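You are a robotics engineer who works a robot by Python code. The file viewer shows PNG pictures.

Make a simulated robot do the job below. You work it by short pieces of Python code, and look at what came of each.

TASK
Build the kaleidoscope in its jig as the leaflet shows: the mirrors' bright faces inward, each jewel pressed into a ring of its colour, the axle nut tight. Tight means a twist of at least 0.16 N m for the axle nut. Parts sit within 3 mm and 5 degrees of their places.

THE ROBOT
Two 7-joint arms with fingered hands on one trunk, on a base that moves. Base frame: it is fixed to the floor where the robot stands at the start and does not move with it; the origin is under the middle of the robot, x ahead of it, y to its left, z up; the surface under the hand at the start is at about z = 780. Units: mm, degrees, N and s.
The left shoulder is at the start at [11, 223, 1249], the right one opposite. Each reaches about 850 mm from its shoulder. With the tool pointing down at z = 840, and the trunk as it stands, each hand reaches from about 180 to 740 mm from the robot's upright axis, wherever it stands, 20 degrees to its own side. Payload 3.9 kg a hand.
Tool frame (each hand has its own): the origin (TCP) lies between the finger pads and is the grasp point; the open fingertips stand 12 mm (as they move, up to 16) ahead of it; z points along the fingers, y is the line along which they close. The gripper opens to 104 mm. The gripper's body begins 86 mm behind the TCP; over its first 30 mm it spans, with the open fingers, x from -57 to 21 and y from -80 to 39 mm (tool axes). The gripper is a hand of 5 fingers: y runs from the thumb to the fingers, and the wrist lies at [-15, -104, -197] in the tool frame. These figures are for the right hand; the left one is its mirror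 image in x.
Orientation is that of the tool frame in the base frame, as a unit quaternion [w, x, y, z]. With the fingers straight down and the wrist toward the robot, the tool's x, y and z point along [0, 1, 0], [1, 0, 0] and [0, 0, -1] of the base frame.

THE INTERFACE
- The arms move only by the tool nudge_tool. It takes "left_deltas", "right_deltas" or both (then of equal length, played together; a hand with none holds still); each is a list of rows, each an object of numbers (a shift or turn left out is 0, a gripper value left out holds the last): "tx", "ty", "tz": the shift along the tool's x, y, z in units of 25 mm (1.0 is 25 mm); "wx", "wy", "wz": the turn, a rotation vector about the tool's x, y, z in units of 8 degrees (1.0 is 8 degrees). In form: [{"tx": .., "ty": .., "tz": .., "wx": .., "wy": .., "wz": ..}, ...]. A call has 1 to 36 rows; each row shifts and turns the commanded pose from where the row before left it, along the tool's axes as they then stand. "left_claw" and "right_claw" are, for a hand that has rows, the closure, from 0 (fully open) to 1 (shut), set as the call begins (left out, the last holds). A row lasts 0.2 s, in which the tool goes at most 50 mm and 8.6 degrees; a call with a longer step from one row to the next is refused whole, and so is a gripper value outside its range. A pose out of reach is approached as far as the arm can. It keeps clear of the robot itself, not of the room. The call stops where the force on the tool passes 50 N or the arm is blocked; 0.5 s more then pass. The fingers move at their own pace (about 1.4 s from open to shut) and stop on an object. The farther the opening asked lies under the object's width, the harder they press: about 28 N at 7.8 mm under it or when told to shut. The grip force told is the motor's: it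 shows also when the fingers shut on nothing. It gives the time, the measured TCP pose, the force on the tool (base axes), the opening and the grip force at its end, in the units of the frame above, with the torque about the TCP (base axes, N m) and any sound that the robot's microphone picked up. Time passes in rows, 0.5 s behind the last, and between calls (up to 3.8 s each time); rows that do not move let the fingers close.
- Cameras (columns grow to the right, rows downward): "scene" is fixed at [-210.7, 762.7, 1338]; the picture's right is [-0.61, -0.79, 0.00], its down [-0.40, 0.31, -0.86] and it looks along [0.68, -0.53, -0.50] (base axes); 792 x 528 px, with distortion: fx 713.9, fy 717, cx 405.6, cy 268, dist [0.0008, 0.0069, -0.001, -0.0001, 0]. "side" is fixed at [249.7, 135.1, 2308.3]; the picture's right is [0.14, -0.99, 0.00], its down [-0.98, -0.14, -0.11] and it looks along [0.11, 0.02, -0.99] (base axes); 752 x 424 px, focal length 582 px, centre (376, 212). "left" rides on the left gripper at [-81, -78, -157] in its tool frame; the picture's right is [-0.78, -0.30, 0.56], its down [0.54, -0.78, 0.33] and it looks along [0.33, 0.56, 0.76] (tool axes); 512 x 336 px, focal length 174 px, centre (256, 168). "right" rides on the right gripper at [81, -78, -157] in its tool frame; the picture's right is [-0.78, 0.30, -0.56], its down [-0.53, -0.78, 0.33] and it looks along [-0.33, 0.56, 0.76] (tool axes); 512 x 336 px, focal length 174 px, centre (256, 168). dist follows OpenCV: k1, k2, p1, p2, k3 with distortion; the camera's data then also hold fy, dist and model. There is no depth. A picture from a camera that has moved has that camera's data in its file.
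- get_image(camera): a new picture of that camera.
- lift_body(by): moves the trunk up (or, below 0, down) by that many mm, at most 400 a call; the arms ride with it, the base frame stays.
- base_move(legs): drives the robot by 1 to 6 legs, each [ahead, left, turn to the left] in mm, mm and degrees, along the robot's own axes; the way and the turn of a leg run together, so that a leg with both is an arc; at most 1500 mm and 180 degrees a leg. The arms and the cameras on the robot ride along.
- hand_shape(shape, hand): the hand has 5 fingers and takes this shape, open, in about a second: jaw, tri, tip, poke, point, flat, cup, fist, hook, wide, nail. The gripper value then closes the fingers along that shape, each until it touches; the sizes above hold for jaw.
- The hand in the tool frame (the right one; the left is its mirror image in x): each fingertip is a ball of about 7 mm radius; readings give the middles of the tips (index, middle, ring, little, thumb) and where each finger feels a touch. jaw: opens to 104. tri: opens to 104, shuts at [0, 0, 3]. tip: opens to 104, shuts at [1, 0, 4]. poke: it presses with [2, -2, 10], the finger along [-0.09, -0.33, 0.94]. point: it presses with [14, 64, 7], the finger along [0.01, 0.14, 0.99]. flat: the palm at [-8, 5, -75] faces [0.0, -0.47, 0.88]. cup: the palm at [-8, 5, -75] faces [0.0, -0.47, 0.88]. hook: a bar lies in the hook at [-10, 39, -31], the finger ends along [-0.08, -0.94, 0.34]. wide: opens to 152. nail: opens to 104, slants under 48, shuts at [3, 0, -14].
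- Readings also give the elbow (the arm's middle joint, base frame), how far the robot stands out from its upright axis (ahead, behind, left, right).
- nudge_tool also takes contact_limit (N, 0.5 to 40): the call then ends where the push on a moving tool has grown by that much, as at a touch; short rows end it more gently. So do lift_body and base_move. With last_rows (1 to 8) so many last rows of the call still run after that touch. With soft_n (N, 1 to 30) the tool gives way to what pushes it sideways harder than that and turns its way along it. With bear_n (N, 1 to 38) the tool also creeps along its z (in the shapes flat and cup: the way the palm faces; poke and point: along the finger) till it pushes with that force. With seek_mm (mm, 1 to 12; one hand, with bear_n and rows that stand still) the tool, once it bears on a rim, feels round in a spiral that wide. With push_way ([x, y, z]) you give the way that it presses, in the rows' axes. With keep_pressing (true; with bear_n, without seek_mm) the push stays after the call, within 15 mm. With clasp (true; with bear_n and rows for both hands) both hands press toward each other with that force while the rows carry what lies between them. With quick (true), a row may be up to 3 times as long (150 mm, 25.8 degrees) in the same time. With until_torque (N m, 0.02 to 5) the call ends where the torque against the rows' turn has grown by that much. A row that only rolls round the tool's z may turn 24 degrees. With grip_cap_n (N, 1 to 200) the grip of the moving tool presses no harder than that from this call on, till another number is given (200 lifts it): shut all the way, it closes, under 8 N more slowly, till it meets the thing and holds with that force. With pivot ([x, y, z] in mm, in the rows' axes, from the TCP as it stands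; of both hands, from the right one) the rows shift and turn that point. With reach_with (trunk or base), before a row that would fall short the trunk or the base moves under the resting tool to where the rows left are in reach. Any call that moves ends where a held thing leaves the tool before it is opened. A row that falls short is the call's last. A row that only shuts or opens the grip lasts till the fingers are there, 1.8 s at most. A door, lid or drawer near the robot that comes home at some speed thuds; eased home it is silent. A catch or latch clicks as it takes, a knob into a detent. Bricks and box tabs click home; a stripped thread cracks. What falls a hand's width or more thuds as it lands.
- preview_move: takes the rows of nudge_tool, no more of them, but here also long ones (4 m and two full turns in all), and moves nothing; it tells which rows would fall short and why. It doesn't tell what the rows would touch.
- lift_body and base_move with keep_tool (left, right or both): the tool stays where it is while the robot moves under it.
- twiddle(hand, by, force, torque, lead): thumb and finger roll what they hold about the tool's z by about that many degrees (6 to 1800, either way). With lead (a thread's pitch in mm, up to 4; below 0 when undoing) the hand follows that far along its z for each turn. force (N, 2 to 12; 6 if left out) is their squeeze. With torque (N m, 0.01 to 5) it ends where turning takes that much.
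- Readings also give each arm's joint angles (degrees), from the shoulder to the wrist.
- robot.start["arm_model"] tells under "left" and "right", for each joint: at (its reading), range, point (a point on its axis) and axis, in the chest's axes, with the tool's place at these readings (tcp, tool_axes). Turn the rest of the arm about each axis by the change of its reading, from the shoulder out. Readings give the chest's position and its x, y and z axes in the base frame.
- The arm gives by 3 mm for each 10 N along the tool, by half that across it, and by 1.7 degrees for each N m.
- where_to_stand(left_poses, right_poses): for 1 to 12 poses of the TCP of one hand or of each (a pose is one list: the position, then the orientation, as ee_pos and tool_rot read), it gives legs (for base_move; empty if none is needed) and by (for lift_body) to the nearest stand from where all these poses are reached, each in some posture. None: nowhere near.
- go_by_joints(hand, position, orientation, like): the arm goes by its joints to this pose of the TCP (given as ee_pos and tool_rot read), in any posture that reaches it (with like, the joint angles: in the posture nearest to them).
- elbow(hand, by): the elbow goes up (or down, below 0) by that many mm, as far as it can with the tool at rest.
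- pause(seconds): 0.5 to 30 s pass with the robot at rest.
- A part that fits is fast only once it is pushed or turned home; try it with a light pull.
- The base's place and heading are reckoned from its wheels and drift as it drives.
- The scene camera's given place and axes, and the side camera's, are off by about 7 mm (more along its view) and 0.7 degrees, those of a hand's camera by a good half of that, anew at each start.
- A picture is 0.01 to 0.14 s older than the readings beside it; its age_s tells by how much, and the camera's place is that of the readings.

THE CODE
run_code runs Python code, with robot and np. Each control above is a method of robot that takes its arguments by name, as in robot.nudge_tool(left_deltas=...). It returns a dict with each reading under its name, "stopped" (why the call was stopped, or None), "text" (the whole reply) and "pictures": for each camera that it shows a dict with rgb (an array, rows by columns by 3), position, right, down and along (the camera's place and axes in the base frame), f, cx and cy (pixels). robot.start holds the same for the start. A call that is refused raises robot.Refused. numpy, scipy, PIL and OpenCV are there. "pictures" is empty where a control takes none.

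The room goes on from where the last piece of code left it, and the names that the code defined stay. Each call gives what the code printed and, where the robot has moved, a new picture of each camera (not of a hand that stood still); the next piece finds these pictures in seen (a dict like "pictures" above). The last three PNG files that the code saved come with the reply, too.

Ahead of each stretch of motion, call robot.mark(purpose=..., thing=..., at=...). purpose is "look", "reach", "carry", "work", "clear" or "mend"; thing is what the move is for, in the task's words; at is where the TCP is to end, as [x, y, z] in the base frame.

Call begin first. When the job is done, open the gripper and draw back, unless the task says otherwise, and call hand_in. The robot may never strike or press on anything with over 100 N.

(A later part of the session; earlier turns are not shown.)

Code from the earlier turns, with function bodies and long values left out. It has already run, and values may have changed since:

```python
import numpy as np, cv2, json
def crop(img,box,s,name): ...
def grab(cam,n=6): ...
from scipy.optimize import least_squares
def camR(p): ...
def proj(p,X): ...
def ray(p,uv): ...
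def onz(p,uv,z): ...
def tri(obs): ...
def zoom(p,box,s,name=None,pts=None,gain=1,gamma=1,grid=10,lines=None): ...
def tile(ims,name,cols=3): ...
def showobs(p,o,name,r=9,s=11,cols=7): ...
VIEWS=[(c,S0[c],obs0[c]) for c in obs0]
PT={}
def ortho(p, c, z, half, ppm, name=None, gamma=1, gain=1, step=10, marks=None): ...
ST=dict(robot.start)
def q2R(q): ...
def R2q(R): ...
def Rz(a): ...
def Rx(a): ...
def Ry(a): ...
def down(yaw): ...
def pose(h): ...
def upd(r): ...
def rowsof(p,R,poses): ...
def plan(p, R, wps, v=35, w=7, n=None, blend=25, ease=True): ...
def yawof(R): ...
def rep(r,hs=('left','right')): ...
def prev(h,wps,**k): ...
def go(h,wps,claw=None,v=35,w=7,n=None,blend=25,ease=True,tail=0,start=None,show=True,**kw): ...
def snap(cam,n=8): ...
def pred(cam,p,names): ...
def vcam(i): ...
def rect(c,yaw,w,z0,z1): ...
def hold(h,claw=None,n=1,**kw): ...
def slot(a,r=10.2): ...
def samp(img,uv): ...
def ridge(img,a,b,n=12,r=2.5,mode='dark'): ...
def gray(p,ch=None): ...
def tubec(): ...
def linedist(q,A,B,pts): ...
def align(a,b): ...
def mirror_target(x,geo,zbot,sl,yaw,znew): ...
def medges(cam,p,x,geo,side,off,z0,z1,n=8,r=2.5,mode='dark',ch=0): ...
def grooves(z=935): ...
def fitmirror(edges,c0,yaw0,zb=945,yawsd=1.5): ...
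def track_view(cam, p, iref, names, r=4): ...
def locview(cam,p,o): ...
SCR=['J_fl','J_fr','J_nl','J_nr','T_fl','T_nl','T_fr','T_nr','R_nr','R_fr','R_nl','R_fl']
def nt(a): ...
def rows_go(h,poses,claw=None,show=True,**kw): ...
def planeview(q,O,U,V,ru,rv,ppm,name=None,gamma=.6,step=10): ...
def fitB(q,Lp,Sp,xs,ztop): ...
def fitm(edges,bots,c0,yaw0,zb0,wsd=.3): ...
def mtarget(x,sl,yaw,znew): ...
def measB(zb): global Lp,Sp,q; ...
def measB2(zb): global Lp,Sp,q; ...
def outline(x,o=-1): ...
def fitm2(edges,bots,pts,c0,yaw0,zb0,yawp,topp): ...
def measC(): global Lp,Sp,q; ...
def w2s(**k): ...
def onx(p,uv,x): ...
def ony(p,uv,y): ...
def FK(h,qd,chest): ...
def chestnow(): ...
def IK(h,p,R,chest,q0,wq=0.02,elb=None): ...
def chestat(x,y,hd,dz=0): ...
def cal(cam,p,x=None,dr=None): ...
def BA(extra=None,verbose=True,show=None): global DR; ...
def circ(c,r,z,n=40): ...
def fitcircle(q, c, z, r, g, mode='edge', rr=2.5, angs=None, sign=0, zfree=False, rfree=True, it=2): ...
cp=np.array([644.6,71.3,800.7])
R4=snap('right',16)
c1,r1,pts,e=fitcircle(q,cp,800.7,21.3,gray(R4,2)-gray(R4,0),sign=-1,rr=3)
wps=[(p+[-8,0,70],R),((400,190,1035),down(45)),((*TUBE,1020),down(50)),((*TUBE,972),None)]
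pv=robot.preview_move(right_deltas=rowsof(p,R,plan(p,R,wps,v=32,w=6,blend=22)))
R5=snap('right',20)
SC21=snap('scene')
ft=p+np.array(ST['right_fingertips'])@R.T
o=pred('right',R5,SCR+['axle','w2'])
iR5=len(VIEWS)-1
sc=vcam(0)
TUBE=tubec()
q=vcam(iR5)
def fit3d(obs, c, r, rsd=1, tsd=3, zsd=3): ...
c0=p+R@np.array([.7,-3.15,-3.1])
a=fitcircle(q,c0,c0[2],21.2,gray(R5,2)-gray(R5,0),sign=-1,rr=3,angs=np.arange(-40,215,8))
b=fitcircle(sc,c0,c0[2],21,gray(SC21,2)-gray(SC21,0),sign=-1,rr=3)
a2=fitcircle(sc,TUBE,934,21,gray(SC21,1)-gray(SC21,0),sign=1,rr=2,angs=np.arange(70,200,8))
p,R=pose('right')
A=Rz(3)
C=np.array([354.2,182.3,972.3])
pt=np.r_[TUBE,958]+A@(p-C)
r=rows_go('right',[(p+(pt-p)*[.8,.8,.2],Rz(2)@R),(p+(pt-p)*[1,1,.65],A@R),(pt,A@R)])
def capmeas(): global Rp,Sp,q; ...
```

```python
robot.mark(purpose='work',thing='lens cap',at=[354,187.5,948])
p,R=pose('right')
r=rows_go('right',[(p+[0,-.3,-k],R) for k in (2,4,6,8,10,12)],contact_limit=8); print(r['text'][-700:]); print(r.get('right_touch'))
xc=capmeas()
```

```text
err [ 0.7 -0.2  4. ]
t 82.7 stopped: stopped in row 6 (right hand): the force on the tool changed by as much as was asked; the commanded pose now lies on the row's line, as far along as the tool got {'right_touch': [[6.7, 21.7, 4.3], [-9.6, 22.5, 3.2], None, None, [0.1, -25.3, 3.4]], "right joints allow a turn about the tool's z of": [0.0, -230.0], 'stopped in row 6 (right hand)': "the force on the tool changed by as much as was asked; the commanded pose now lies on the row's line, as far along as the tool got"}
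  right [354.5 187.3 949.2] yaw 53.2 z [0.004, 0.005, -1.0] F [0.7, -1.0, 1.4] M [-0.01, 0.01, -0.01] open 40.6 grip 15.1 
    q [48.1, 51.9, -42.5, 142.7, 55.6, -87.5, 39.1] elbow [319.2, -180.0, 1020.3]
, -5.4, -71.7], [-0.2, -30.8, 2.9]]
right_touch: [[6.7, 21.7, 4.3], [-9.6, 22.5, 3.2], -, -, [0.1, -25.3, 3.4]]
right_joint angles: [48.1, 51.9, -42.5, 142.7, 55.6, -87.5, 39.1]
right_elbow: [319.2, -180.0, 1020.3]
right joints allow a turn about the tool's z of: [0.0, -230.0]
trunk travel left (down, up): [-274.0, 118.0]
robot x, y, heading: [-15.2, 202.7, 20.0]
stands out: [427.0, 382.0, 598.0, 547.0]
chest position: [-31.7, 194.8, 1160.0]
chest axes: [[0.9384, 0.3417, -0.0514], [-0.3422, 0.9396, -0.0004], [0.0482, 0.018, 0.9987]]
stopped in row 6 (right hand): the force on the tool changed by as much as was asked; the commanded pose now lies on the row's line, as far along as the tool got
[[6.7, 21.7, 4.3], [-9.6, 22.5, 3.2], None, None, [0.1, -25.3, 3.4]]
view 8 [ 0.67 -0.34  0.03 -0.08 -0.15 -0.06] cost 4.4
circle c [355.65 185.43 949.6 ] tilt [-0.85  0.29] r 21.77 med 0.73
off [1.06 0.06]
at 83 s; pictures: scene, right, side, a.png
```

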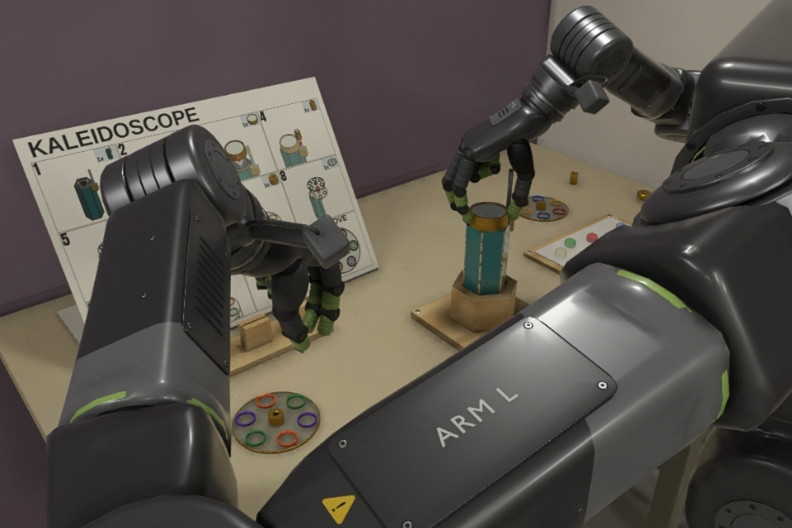

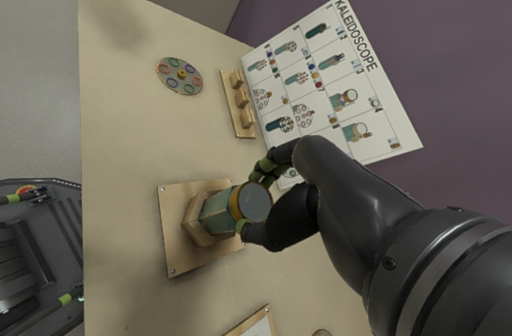

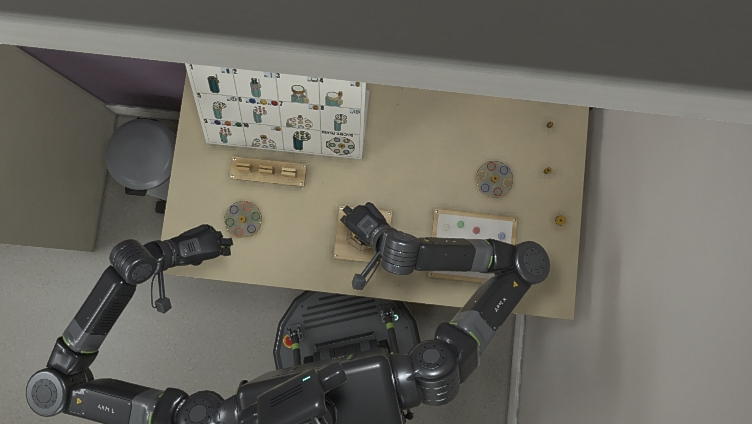

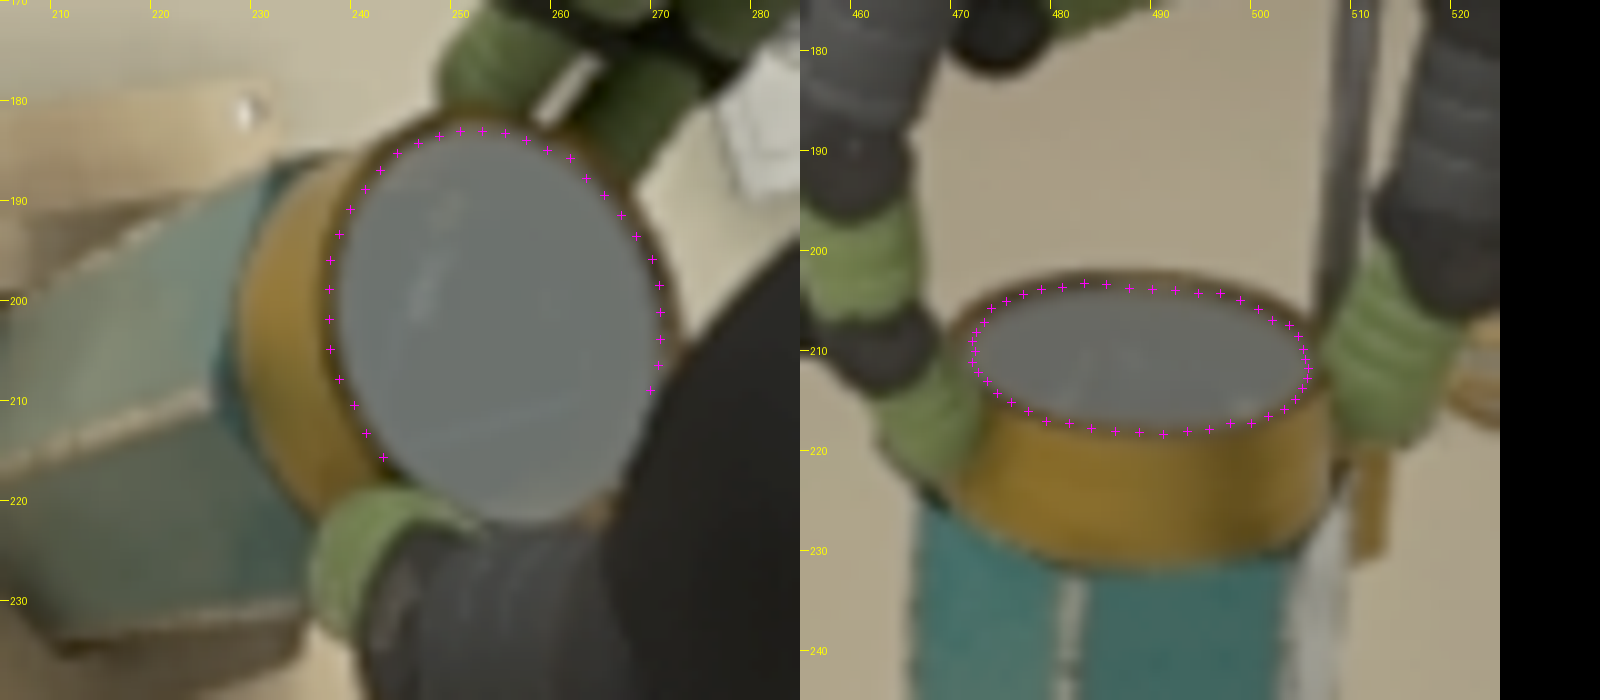

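```python
r=hold('right',n=6,bear_n=18,grip_cap_n=24); print(r['text'][-400:])
xc=capmeas()
```

```text
t 84.1 stopped: None {'left_mean force': [-0.12, -0.03, -0.14], 'right_mean force': [-0.24, -1.15, 13.55], 'right_touch': [[7.7, 21.6, 4.2], [-8.7, 22.8, 3.9], None, None, [0.0, -24.4, 3.0]], "right joints allow a turn about the tool's z of": [0.0, -230.0], 'heard': 'snap'}
  right [354.8 189.1 947.6] yaw 53.0 z [0.009, 0.009, -1.0] F [-1.2, -1.5, 17.1] M [-0.08, 0.06, -0.07] open 38.8 grip 24.5 
    q [47.5, 52.1, -42.6, 142.8, 54.9, -86.9, 39.0] elbow [321.3, -182.6, 1019.1]
  tips [[9.5, 25.2, 4.4], [-9.4, 26.7, 4.1], [-24.7, -5.3, -66.4], [-37.4, -5.4, -71.7], [-0.6, -29.1, 3.1]]
 142.8, 54.9, -86.9, 39.0]
right_elbow: [321.3, -182.6, 1019.1]
right joints allow a turn about the tool's z of: [0.0, -230.0]
trunk travel left (down, up): [-274.0, 118.0]
robot x, y, heading: [-15.3, 202.7, 20.0]
stands out: [426.0, 383.0, 599.0, 548.0]
chest position: [-30.9, 195.2, 1160.0]
chest axes: [[0.9385, 0.3417, -0.0502], [-0.3422, 0.9396, -0.0007], [0.0469, 0.0178, 0.9987]]
heard: snap
view 8 [-0.03  0.71  0.03  0.01  0.04  0.02] cost 5.3
circle c [355.41 185.39 949.66] tilt [-1.61 -0.27] r 21.84 med 0.55
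off [0.82 0.02]
at 84 s; pictures: scene, side, a.png
```

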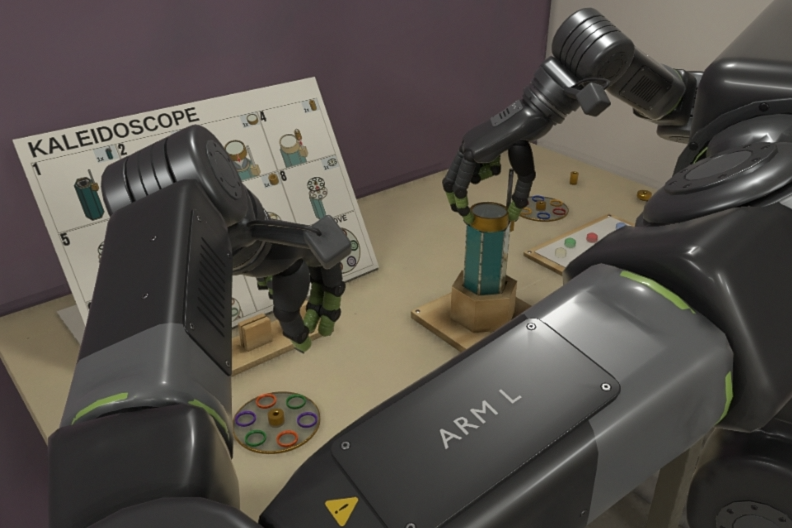

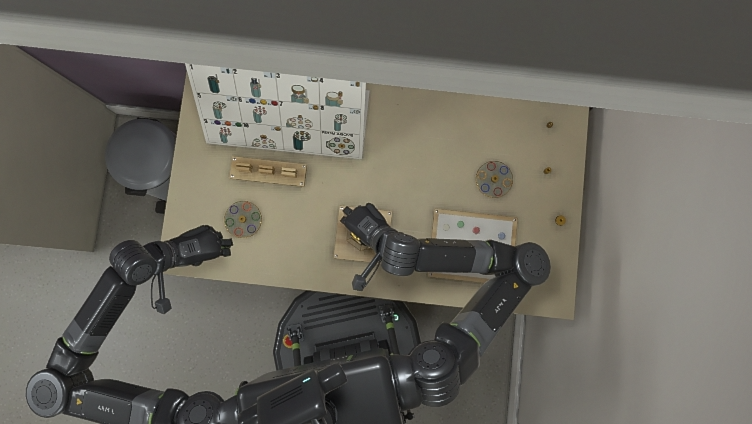

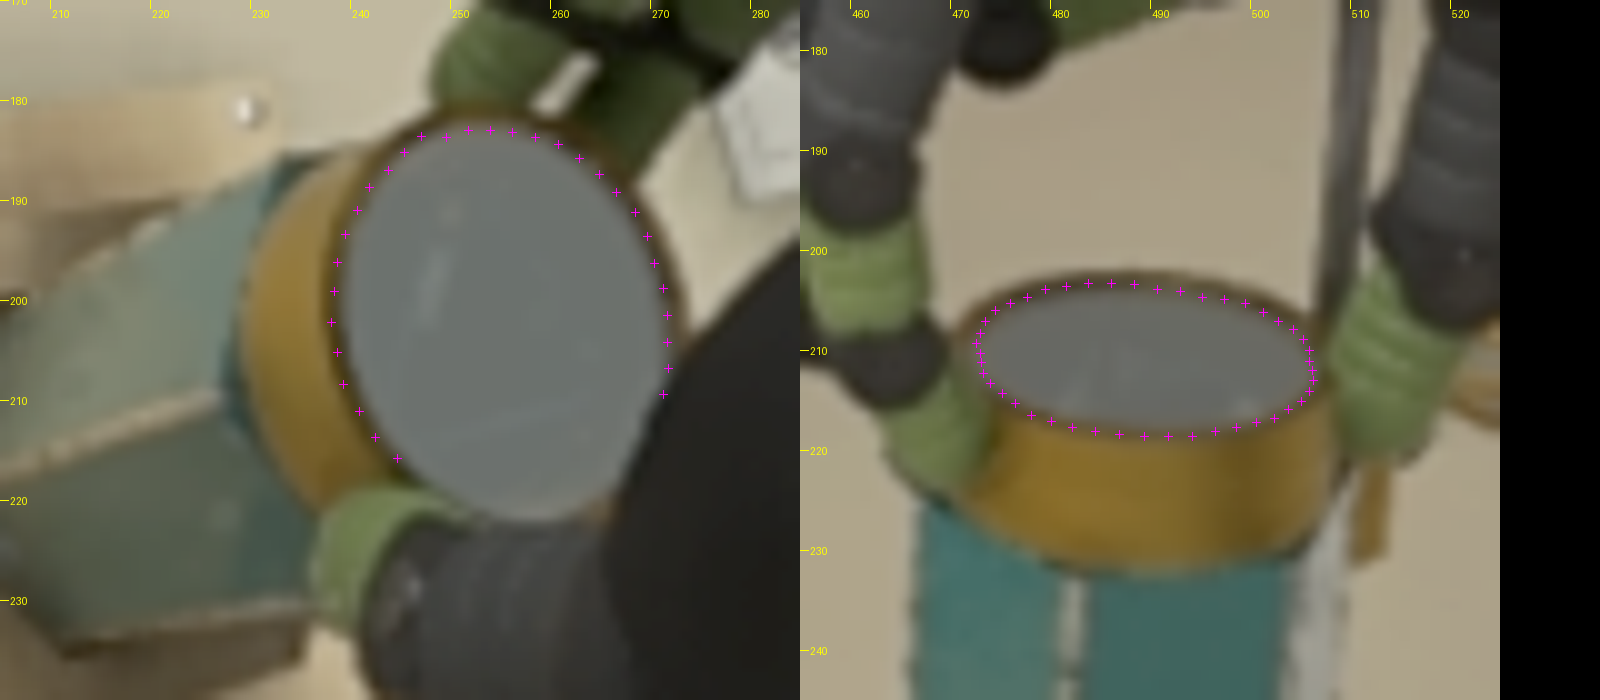

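```python
p,R=pose('right'); CAPZ=949.7
robot.mark(purpose='clear',thing='lens cap',at=[358,182,1022])
r=rows_go('right',[(p+[0,0,2],R),(p+[0,0,4],R),(p+[0,0,14],R),(p+[1,0,34],R),(p+[2,-1,56],R),(p+[5,-6,74],R)],claw=0.45)
sL=PT['sL']; print(sL)
robot.mark(purpose='reach',thing='long spacer',at=[sL[0],sL[1],802])
wps=[((420,90,1020),down(42)),((sL[0]-12,sL[1]+20,880),down(3)),((sL[0],sL[1],832),down(0))]
p,R=pose('right'); pv=robot.preview_move(right_deltas=rowsof(p,R,plan(p,R,wps,v=40,w=6,blend=40))); print(pv['text']); assert pv['text'].startswith('every row')
r=go('right',wps,claw=0.67,v=40,w=6,blend=40); print(r['stands out'],r['right_fingertips'])
R6=snap('right',20); SC22=snap('scene'); SD22=snap('side')
q=cal('right',R6); p,R=pose('right'); ft=p+np.array(ST['right_fingertips'])@R.T
zoom(R6,(200,160,290,250),10,'a.png',pts=proj(q,ft),gamma=.7,lines=[proj(q,circ(sL,7,sL[2])),proj(q,circ(sL,7,sL[2]-22))])
zoom(SC22,(540,120,620,200),10,'b.png',pts=proj(sc,ft),gamma=.7,lines=[proj(sc,circ(sL,7,sL[2])),proj(sc,circ(sL,7,sL[2]-22))])
o=pred('right',R6,SCR+['w1','sS','nut']); print({k:(float(a),float(b)) for k,(a,b) in o.items()}); showobs(R6,o,'c.png',r=14,s=10,cols=5)
```

```text
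err [ 2.  -1.  -7.3]
t 85.8 stopped: None {"right joints allow a turn about the tool's z of": [20.0, -220.0]}
  right [ 361.8  182.1 1014.3] yaw 53.1 z [0.002, 0.006, -1.0] F [-0.4, 1.1, -0.5] M [0.0, -0.02, 0.02] open 57.2 grip 0.1 
    q [59.0, 50.1, -36.9, 140.9, 68.5, -95.2, 40.3] elbow [345.5, -165.5, 1047.2]
[ 588.75 -275.08  804.46]
every row is in reach
right fingertips at the last pose, as now bent (base frame): [[624.0, -267.0, 828.0], [625.0, -284.0, 828.0], [583.0, -300.0, 888.0], [581.0, -312.0, 894.0], [551.0, -275.0, 829.0]]
rows 17 err [-0.35  0.68 -0.5 ] rot err [ 0.08 -0.08  0.32]
t 90.4 stopped: None {"right joints allow a turn about the tool's z of": [0.0, 0.0]}
  right [ 588.4 -274.4  831.5] yaw 0.3 z [0.001, 0.001, -1.0] F [-0.1, 0.2, -0.3] M [-0.01, 0.0, 0.01] open 34.9 grip 0.1 
    q [24.4, 91.6, -47.5, 79.6, 87.8, -28.2, 13.3] elbow [207.2, -302.1, 1155.8]
[464.0, 382.0, 597.0, 720.0] [[7.6, 23.8, 3.4], [-9.2, 23.4, 3.7], [-24.1, -7.3, -55.1], [-36.4, -7.9, -61.3], [-0.6, -24.7, 3.1]]
{'w1': (98.7, 174.2), 'sS': (261.5, 136.8)}
at 90 s; pictures: scene, right, side, a.png, b.png, c.png
```

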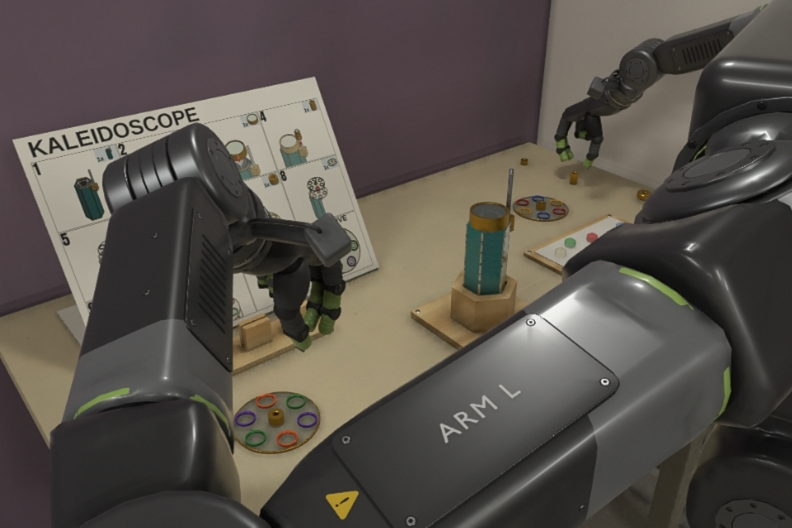

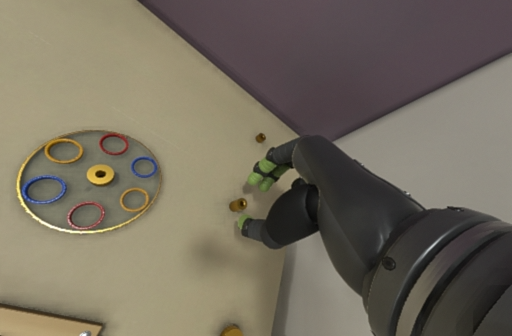

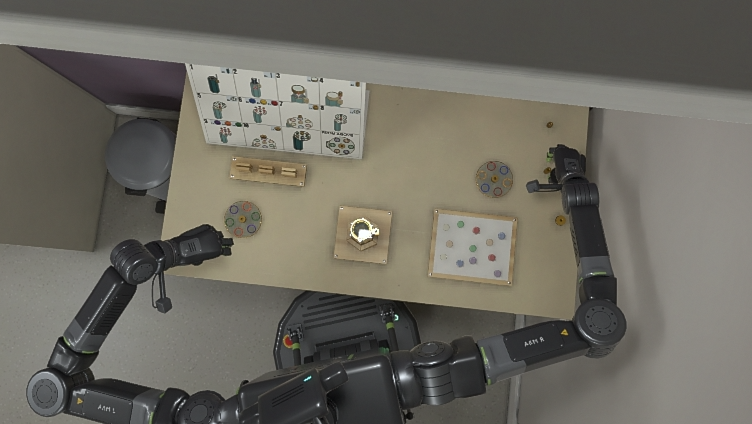

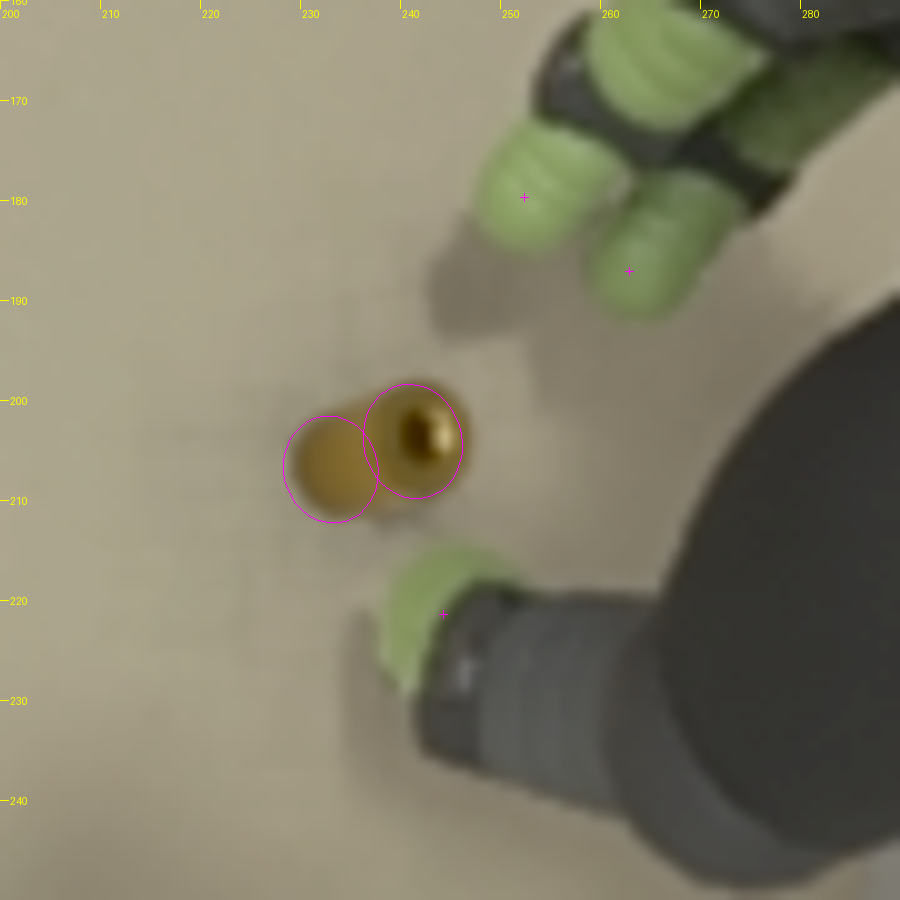

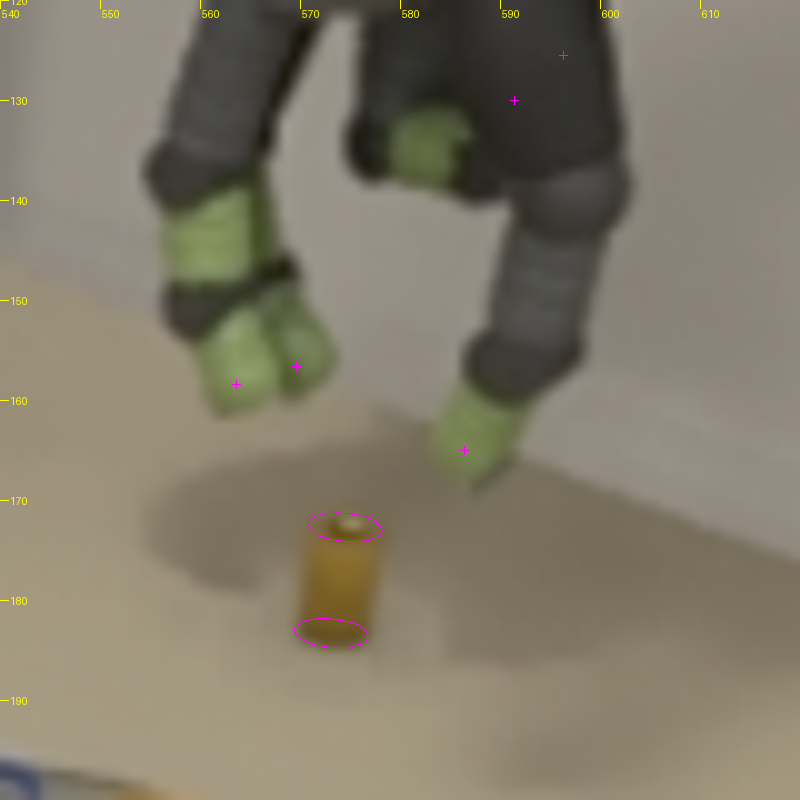

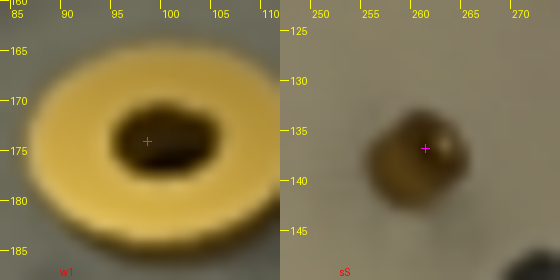

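```python
VIEWS.append(('right',R6,{'sL':(242.2,203.4),'w1':(100.4,173.8),'sS':(262.1,136.5)})); iR6=len(VIEWS)-1
BA(show=['axle','sL','sS','w1','nut']); sc=vcam(0); TUBE=tubec(); sL=PT['sL']
print('by this view',onz(cal('right',R6),(242.2,203.4),sL[2]))
r=go('right',[((sL[0],sL[1],sL[2]-2.5),down(0))],v=12)
R7=snap('right',16); q=cal('right',R7); p,R=pose('right'); ft=p+np.array(ST['right_fingertips'])@R.T
zoom(R7,(215,165,290,235),12,'a.png',pts=proj(q,ft),gamma=.7,lines=[proj(q,circ(sL,7,sL[2])),proj(q,circ(sL,7,sL[2]-22))])
```

```text
scene [ 4.67 -0.38 -7.02  0.18 -0.09  0.17] [1.45 2.06 1.69 0.07 0.08 0.07]
side [ 0.35 -3.73 -7.88 -0.14 -0.08 -0.31] [2.6  3.15 2.66 0.12 0.1  0.09]
left [ 1.29  2.62  7.43  0.34 -0.21  0.29] [1.25 0.87 1.6  0.07 0.07 0.08]
right [-0.69 -1.2  -3.26  0.15 -0.05  0.08] [1.33 1.16 1.8  0.1  0.11 0.1 ]
drift [-0.14  3.1  -0.06] [0.79 0.96 0.09]
 view 11 right [ 0.15 -0.05 -0.47  0.02  0.02 -0.04]
 view 12 left [-0.07 -0.46  0.23 -0.02  0.06 -0.03]
 view 13 right [-0.18 -0.18  0.55 -0.04  0.    0.06]
 view 14 right [-0.2   0.08 -0.04  0.02  0.04 -0.02]
axle [355.4 150.3 996.4] [0.8 0.8 2.1]
nut [ 462.4 -325.   794.4] [1.2 1.3 2.3]
sL [ 589.4 -275.7  804.3] [1.2 1.2 2.4]
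sS [ 715.1 -270.2  793. ] [1.4 1.3 2.4]
w1 [ 549.4 -140.8  794.9] [1.  1.  2.2]
rms 0.14241654140010498
[(7, 'left', 'H5', array([ 0.05, -0.87]))]
by this view [ 589.89 -276.02  804.3 ]
rows 5 err [ 0.16 -0.38 -0.1 ] rot err [-0.16  0.32 -0.24]
t 91.8 stopped: None {"right joints allow a turn about the tool's z of": [0.0, 0.0]}
  right [ 589.6 -276.1  801.7] yaw -0.2 z [-0.006, -0.003, -1.0] F [0.1, 0.0, -0.4] M [-0.01, -0.01, 0.02] open 34.9 grip 0.0 
    q [23.6, 88.0, -48.2, 76.6, 85.1, -26.7, 14.0] elbow [215.2, -304.1, 1135.4]
at 92 s; pictures: scene, right, side, a.png
```

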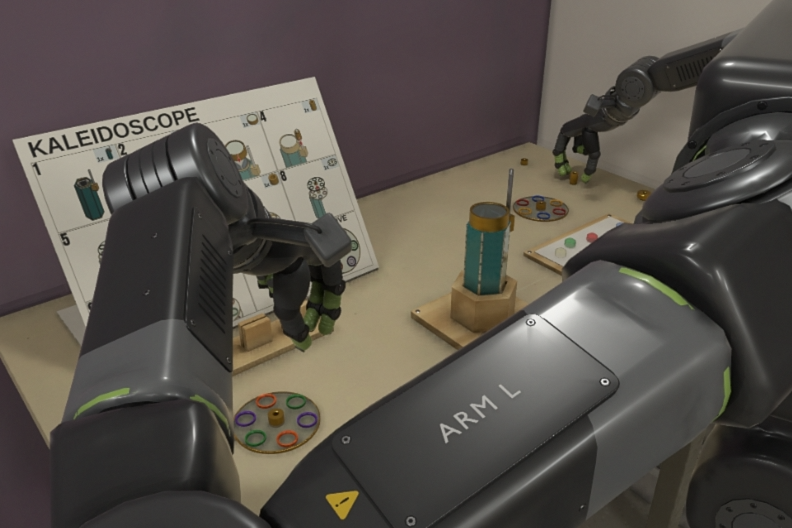

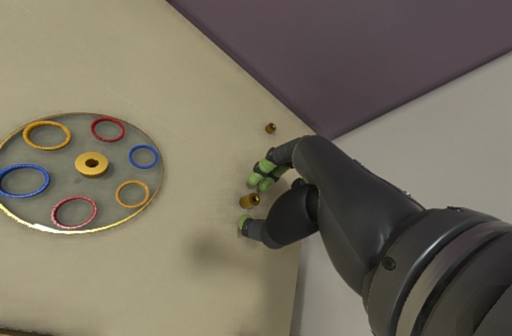

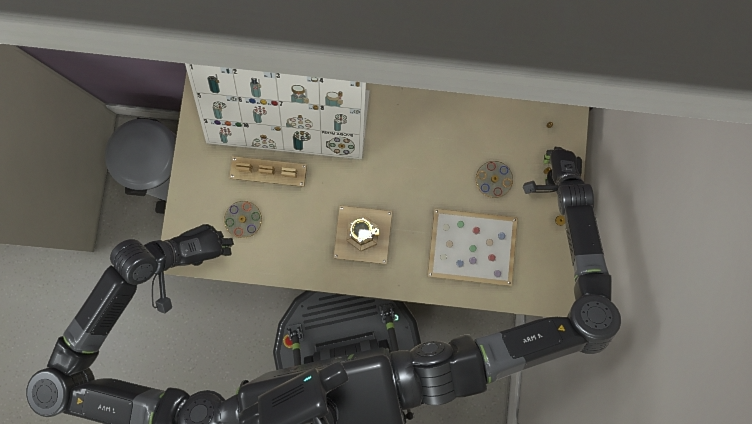

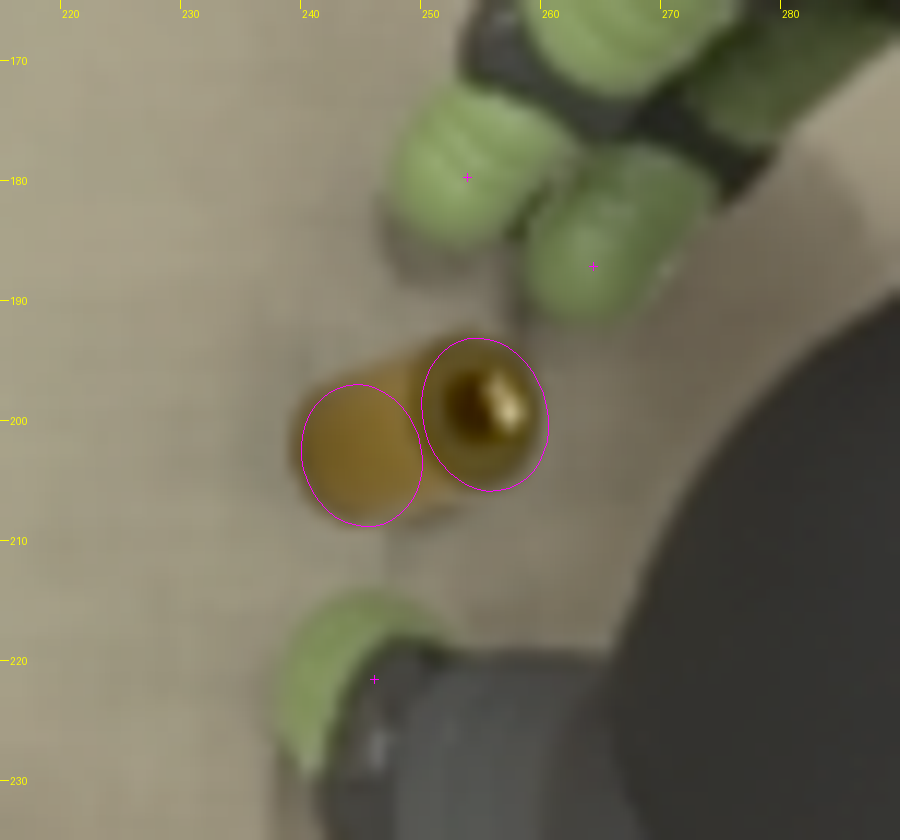

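```python
r=hold('right',claw=1,n=3,grip_cap_n=7)
R8=snap('right',16); SC23=snap('scene'); q=cal('right',R8); p,R=pose('right'); ft=p+np.array(ST['right_fingertips'])@R.T
zoom(R8,(215,165,290,235),12,'a.png',pts=proj(q,ft),gamma=.7,lines=[proj(q,circ(sL,7,sL[2])),proj(q,circ(sL,7,sL[2]-22))])
zoom(SC23,(550,150,600,200),14,'b.png',pts=proj(sc,ft),gamma=.7,lines=[proj(sc,circ(sL,7,sL[2])),proj(sc,circ(sL,7,sL[2]-22))])
```

```text
t 94.2 stopped: None {'left_mean force': [-0.1, 0.02, -0.02], 'right_mean force': [0.02, 0.07, 0.15], 'right_touch': [[5.9, 4.1, 3.6], [-5.1, 4.2, 3.4], None, None, [-0.3, -6.7, 3.4]], "right joints allow a turn about the tool's z of": [0.0, 0.0]}
  right [ 589.5 -276.3  801.7] yaw -0.2 z [-0.006, -0.003, -1.0] F [-1.5, 0.6, -0.9] M [0.0, 0.02, 0.05] open 7.7 grip 7.0 
    q [23.6, 88.0, -48.2, 76.6, 85.1, -26.7, 14.0] elbow [215.9, -300.0, 1135.5]
  tips [[9.2, 7.4, 3.4], [-9.6, 7.8, 2.3], [-24.9, -7.8, -62.5], [-35.8, -6.6, -68.4], [-0.3, -13.2, 3.4]]
at 94 s; pictures: scene, right, side, a.png, b.png
```

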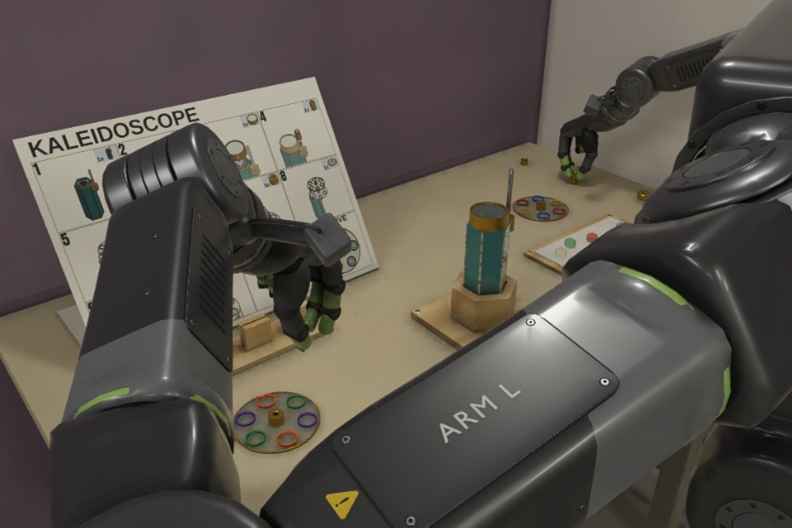

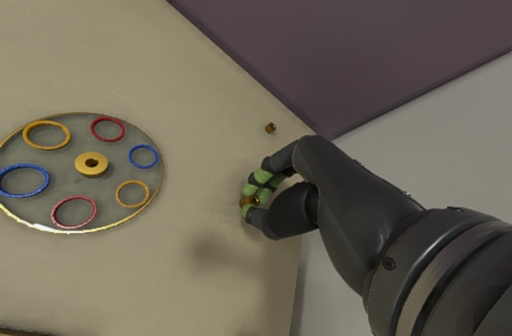

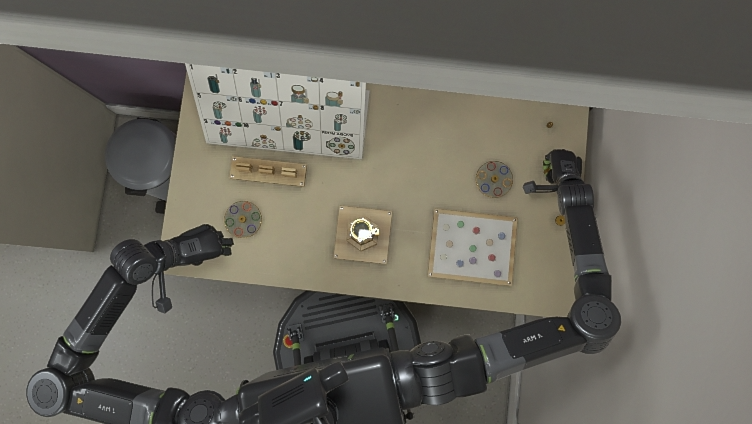

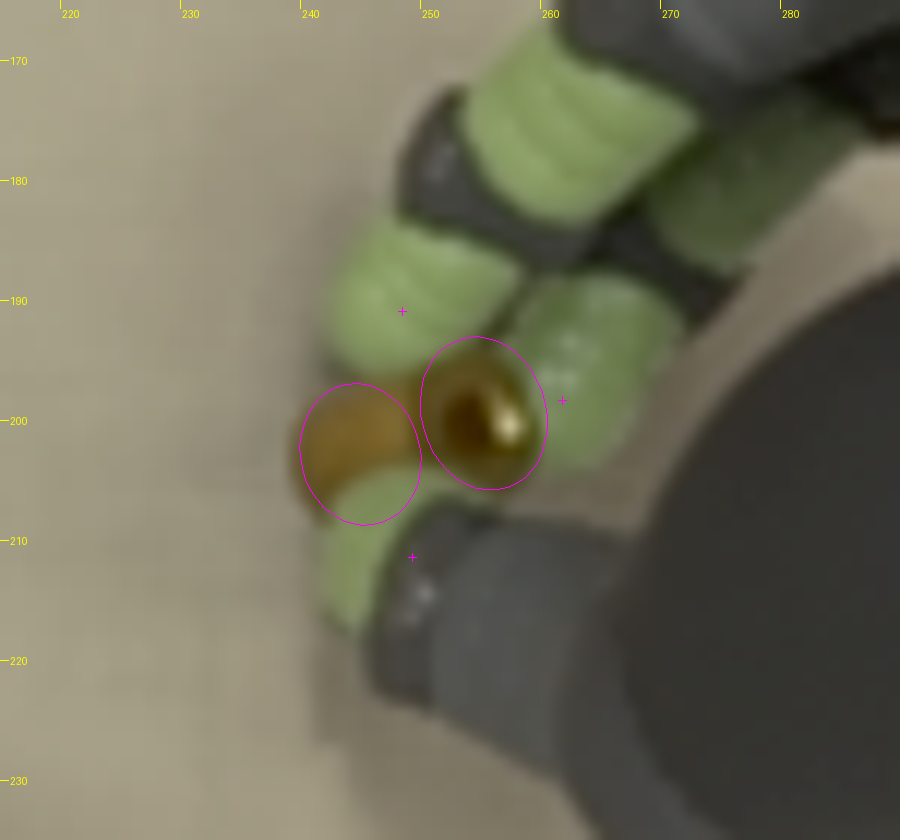

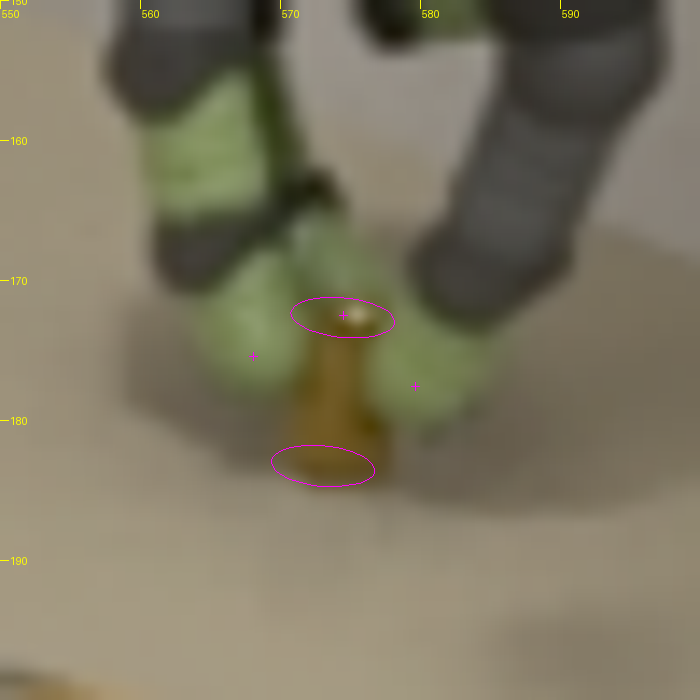

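```python
AX=PT['axle'].copy()
robot.mark(purpose='carry',thing='long spacer',at=[AX[0],AX[1],960])
p,R=pose('right')
wps=[(p+[-5,8,60],R),((400,60,1040),down(72)),((AX[0],AX[1]+.8,1034),down(90)),((AX[0],AX[1]+.8,1021),None)]
pv=robot.preview_move(right_deltas=rowsof(p,R,plan(p,R,wps,v=36,w=6.5,blend=30))); print(pv['text']); assert pv['text'].startswith('every row')
r=go('right',wps,v=36,w=6.5,blend=30); print(r.get('right_touch'),r['right_fingertips'])
R9=snap('right',20); SC24=snap('scene'); L20=snap('left',10)
q=cal('right',R9); p,R=pose('right')
o=pred('right',R9,SCR+['axle','w2']); print({k:(float(a),float(b)) for k,(a,b) in o.items()}); showobs(R9,o,'c.png',r=10,s=10,cols=6)
B=p+R@np.array([0,-.8,19.4])
zoom(R9,(205,175,280,235),13,'a.png',gamma=.7,lines=[proj(q,circ(B,7,B[2])),proj(q,[AX,AX-[0,0,60]])])
zoom(SC24,(490,130,540,190),14,'b.png',gamma=.7,lines=[proj(sc,circ(B,7,B[2])),proj(sc,[AX,AX-[0,0,60]])])
```

```text
every row is in reach
right fingertips at the last pose, as now bent (base frame): [[345.0, 159.0, 1016.0], [363.0, 159.0, 1017.0], [379.0, 144.0, 1084.0], [390.0, 144.0, 1089.0], [354.0, 138.0, 1017.0]]
rows 19 err [-1.59  0.66 -1.1 ] rot err [0.   0.11 0.23]
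t 99.1 stopped: None {'right_touch': [[6.2, 4.0, 3.9], [-5.1, 4.4, 3.6], None, None, [0.1, -7.0, 2.7]], "right joints allow a turn about the tool's z of": [30.0, -190.0]}
  right [ 353.8  151.8 1019.9] yaw 90.2 z [-0.002, -0.0, -1.0] F [0.7, 0.0, -0.2] M [-0.02, -0.01, -0.01] open 8.5 grip 6.9 
    q [53.1, 58.2, -29.5, 131.4, 95.4, -84.9, -6.3] elbow [319.4, -206.2, 1057.8]
[[6.2, 4.0, 3.9], [-5.1, 4.4, 3.6], None, None, [0.1, -7.0, 2.7]] [[9.2, 7.4, 3.4], [-9.6, 7.8, 2.3], [-25.9, -3.9, -65.2], [-37.6, -4.9, -70.3], [-0.5, -12.9, 1.7]]
{'J_fl': (236.2, 194.7), 'J_fr': (216.2, 246.0), 'J_nl': (190.9, 169.0), 'J_nr': (158.7, 222.0), 'T_fl': (197.3, 320.8), 'T_nl': (96.3, 296.8), 'R_nr': (263.6, 169.9), 'R_fr': (275.0, 177.6), 'R_nl': (276.8, 128.8), 'R_fl': (286.0, 136.2), 'axle': (245.0, 204.7), 'w2': (249.0, 116.5)}
at 99 s; pictures: scene, right, side, c.png, a.png, b.png
```

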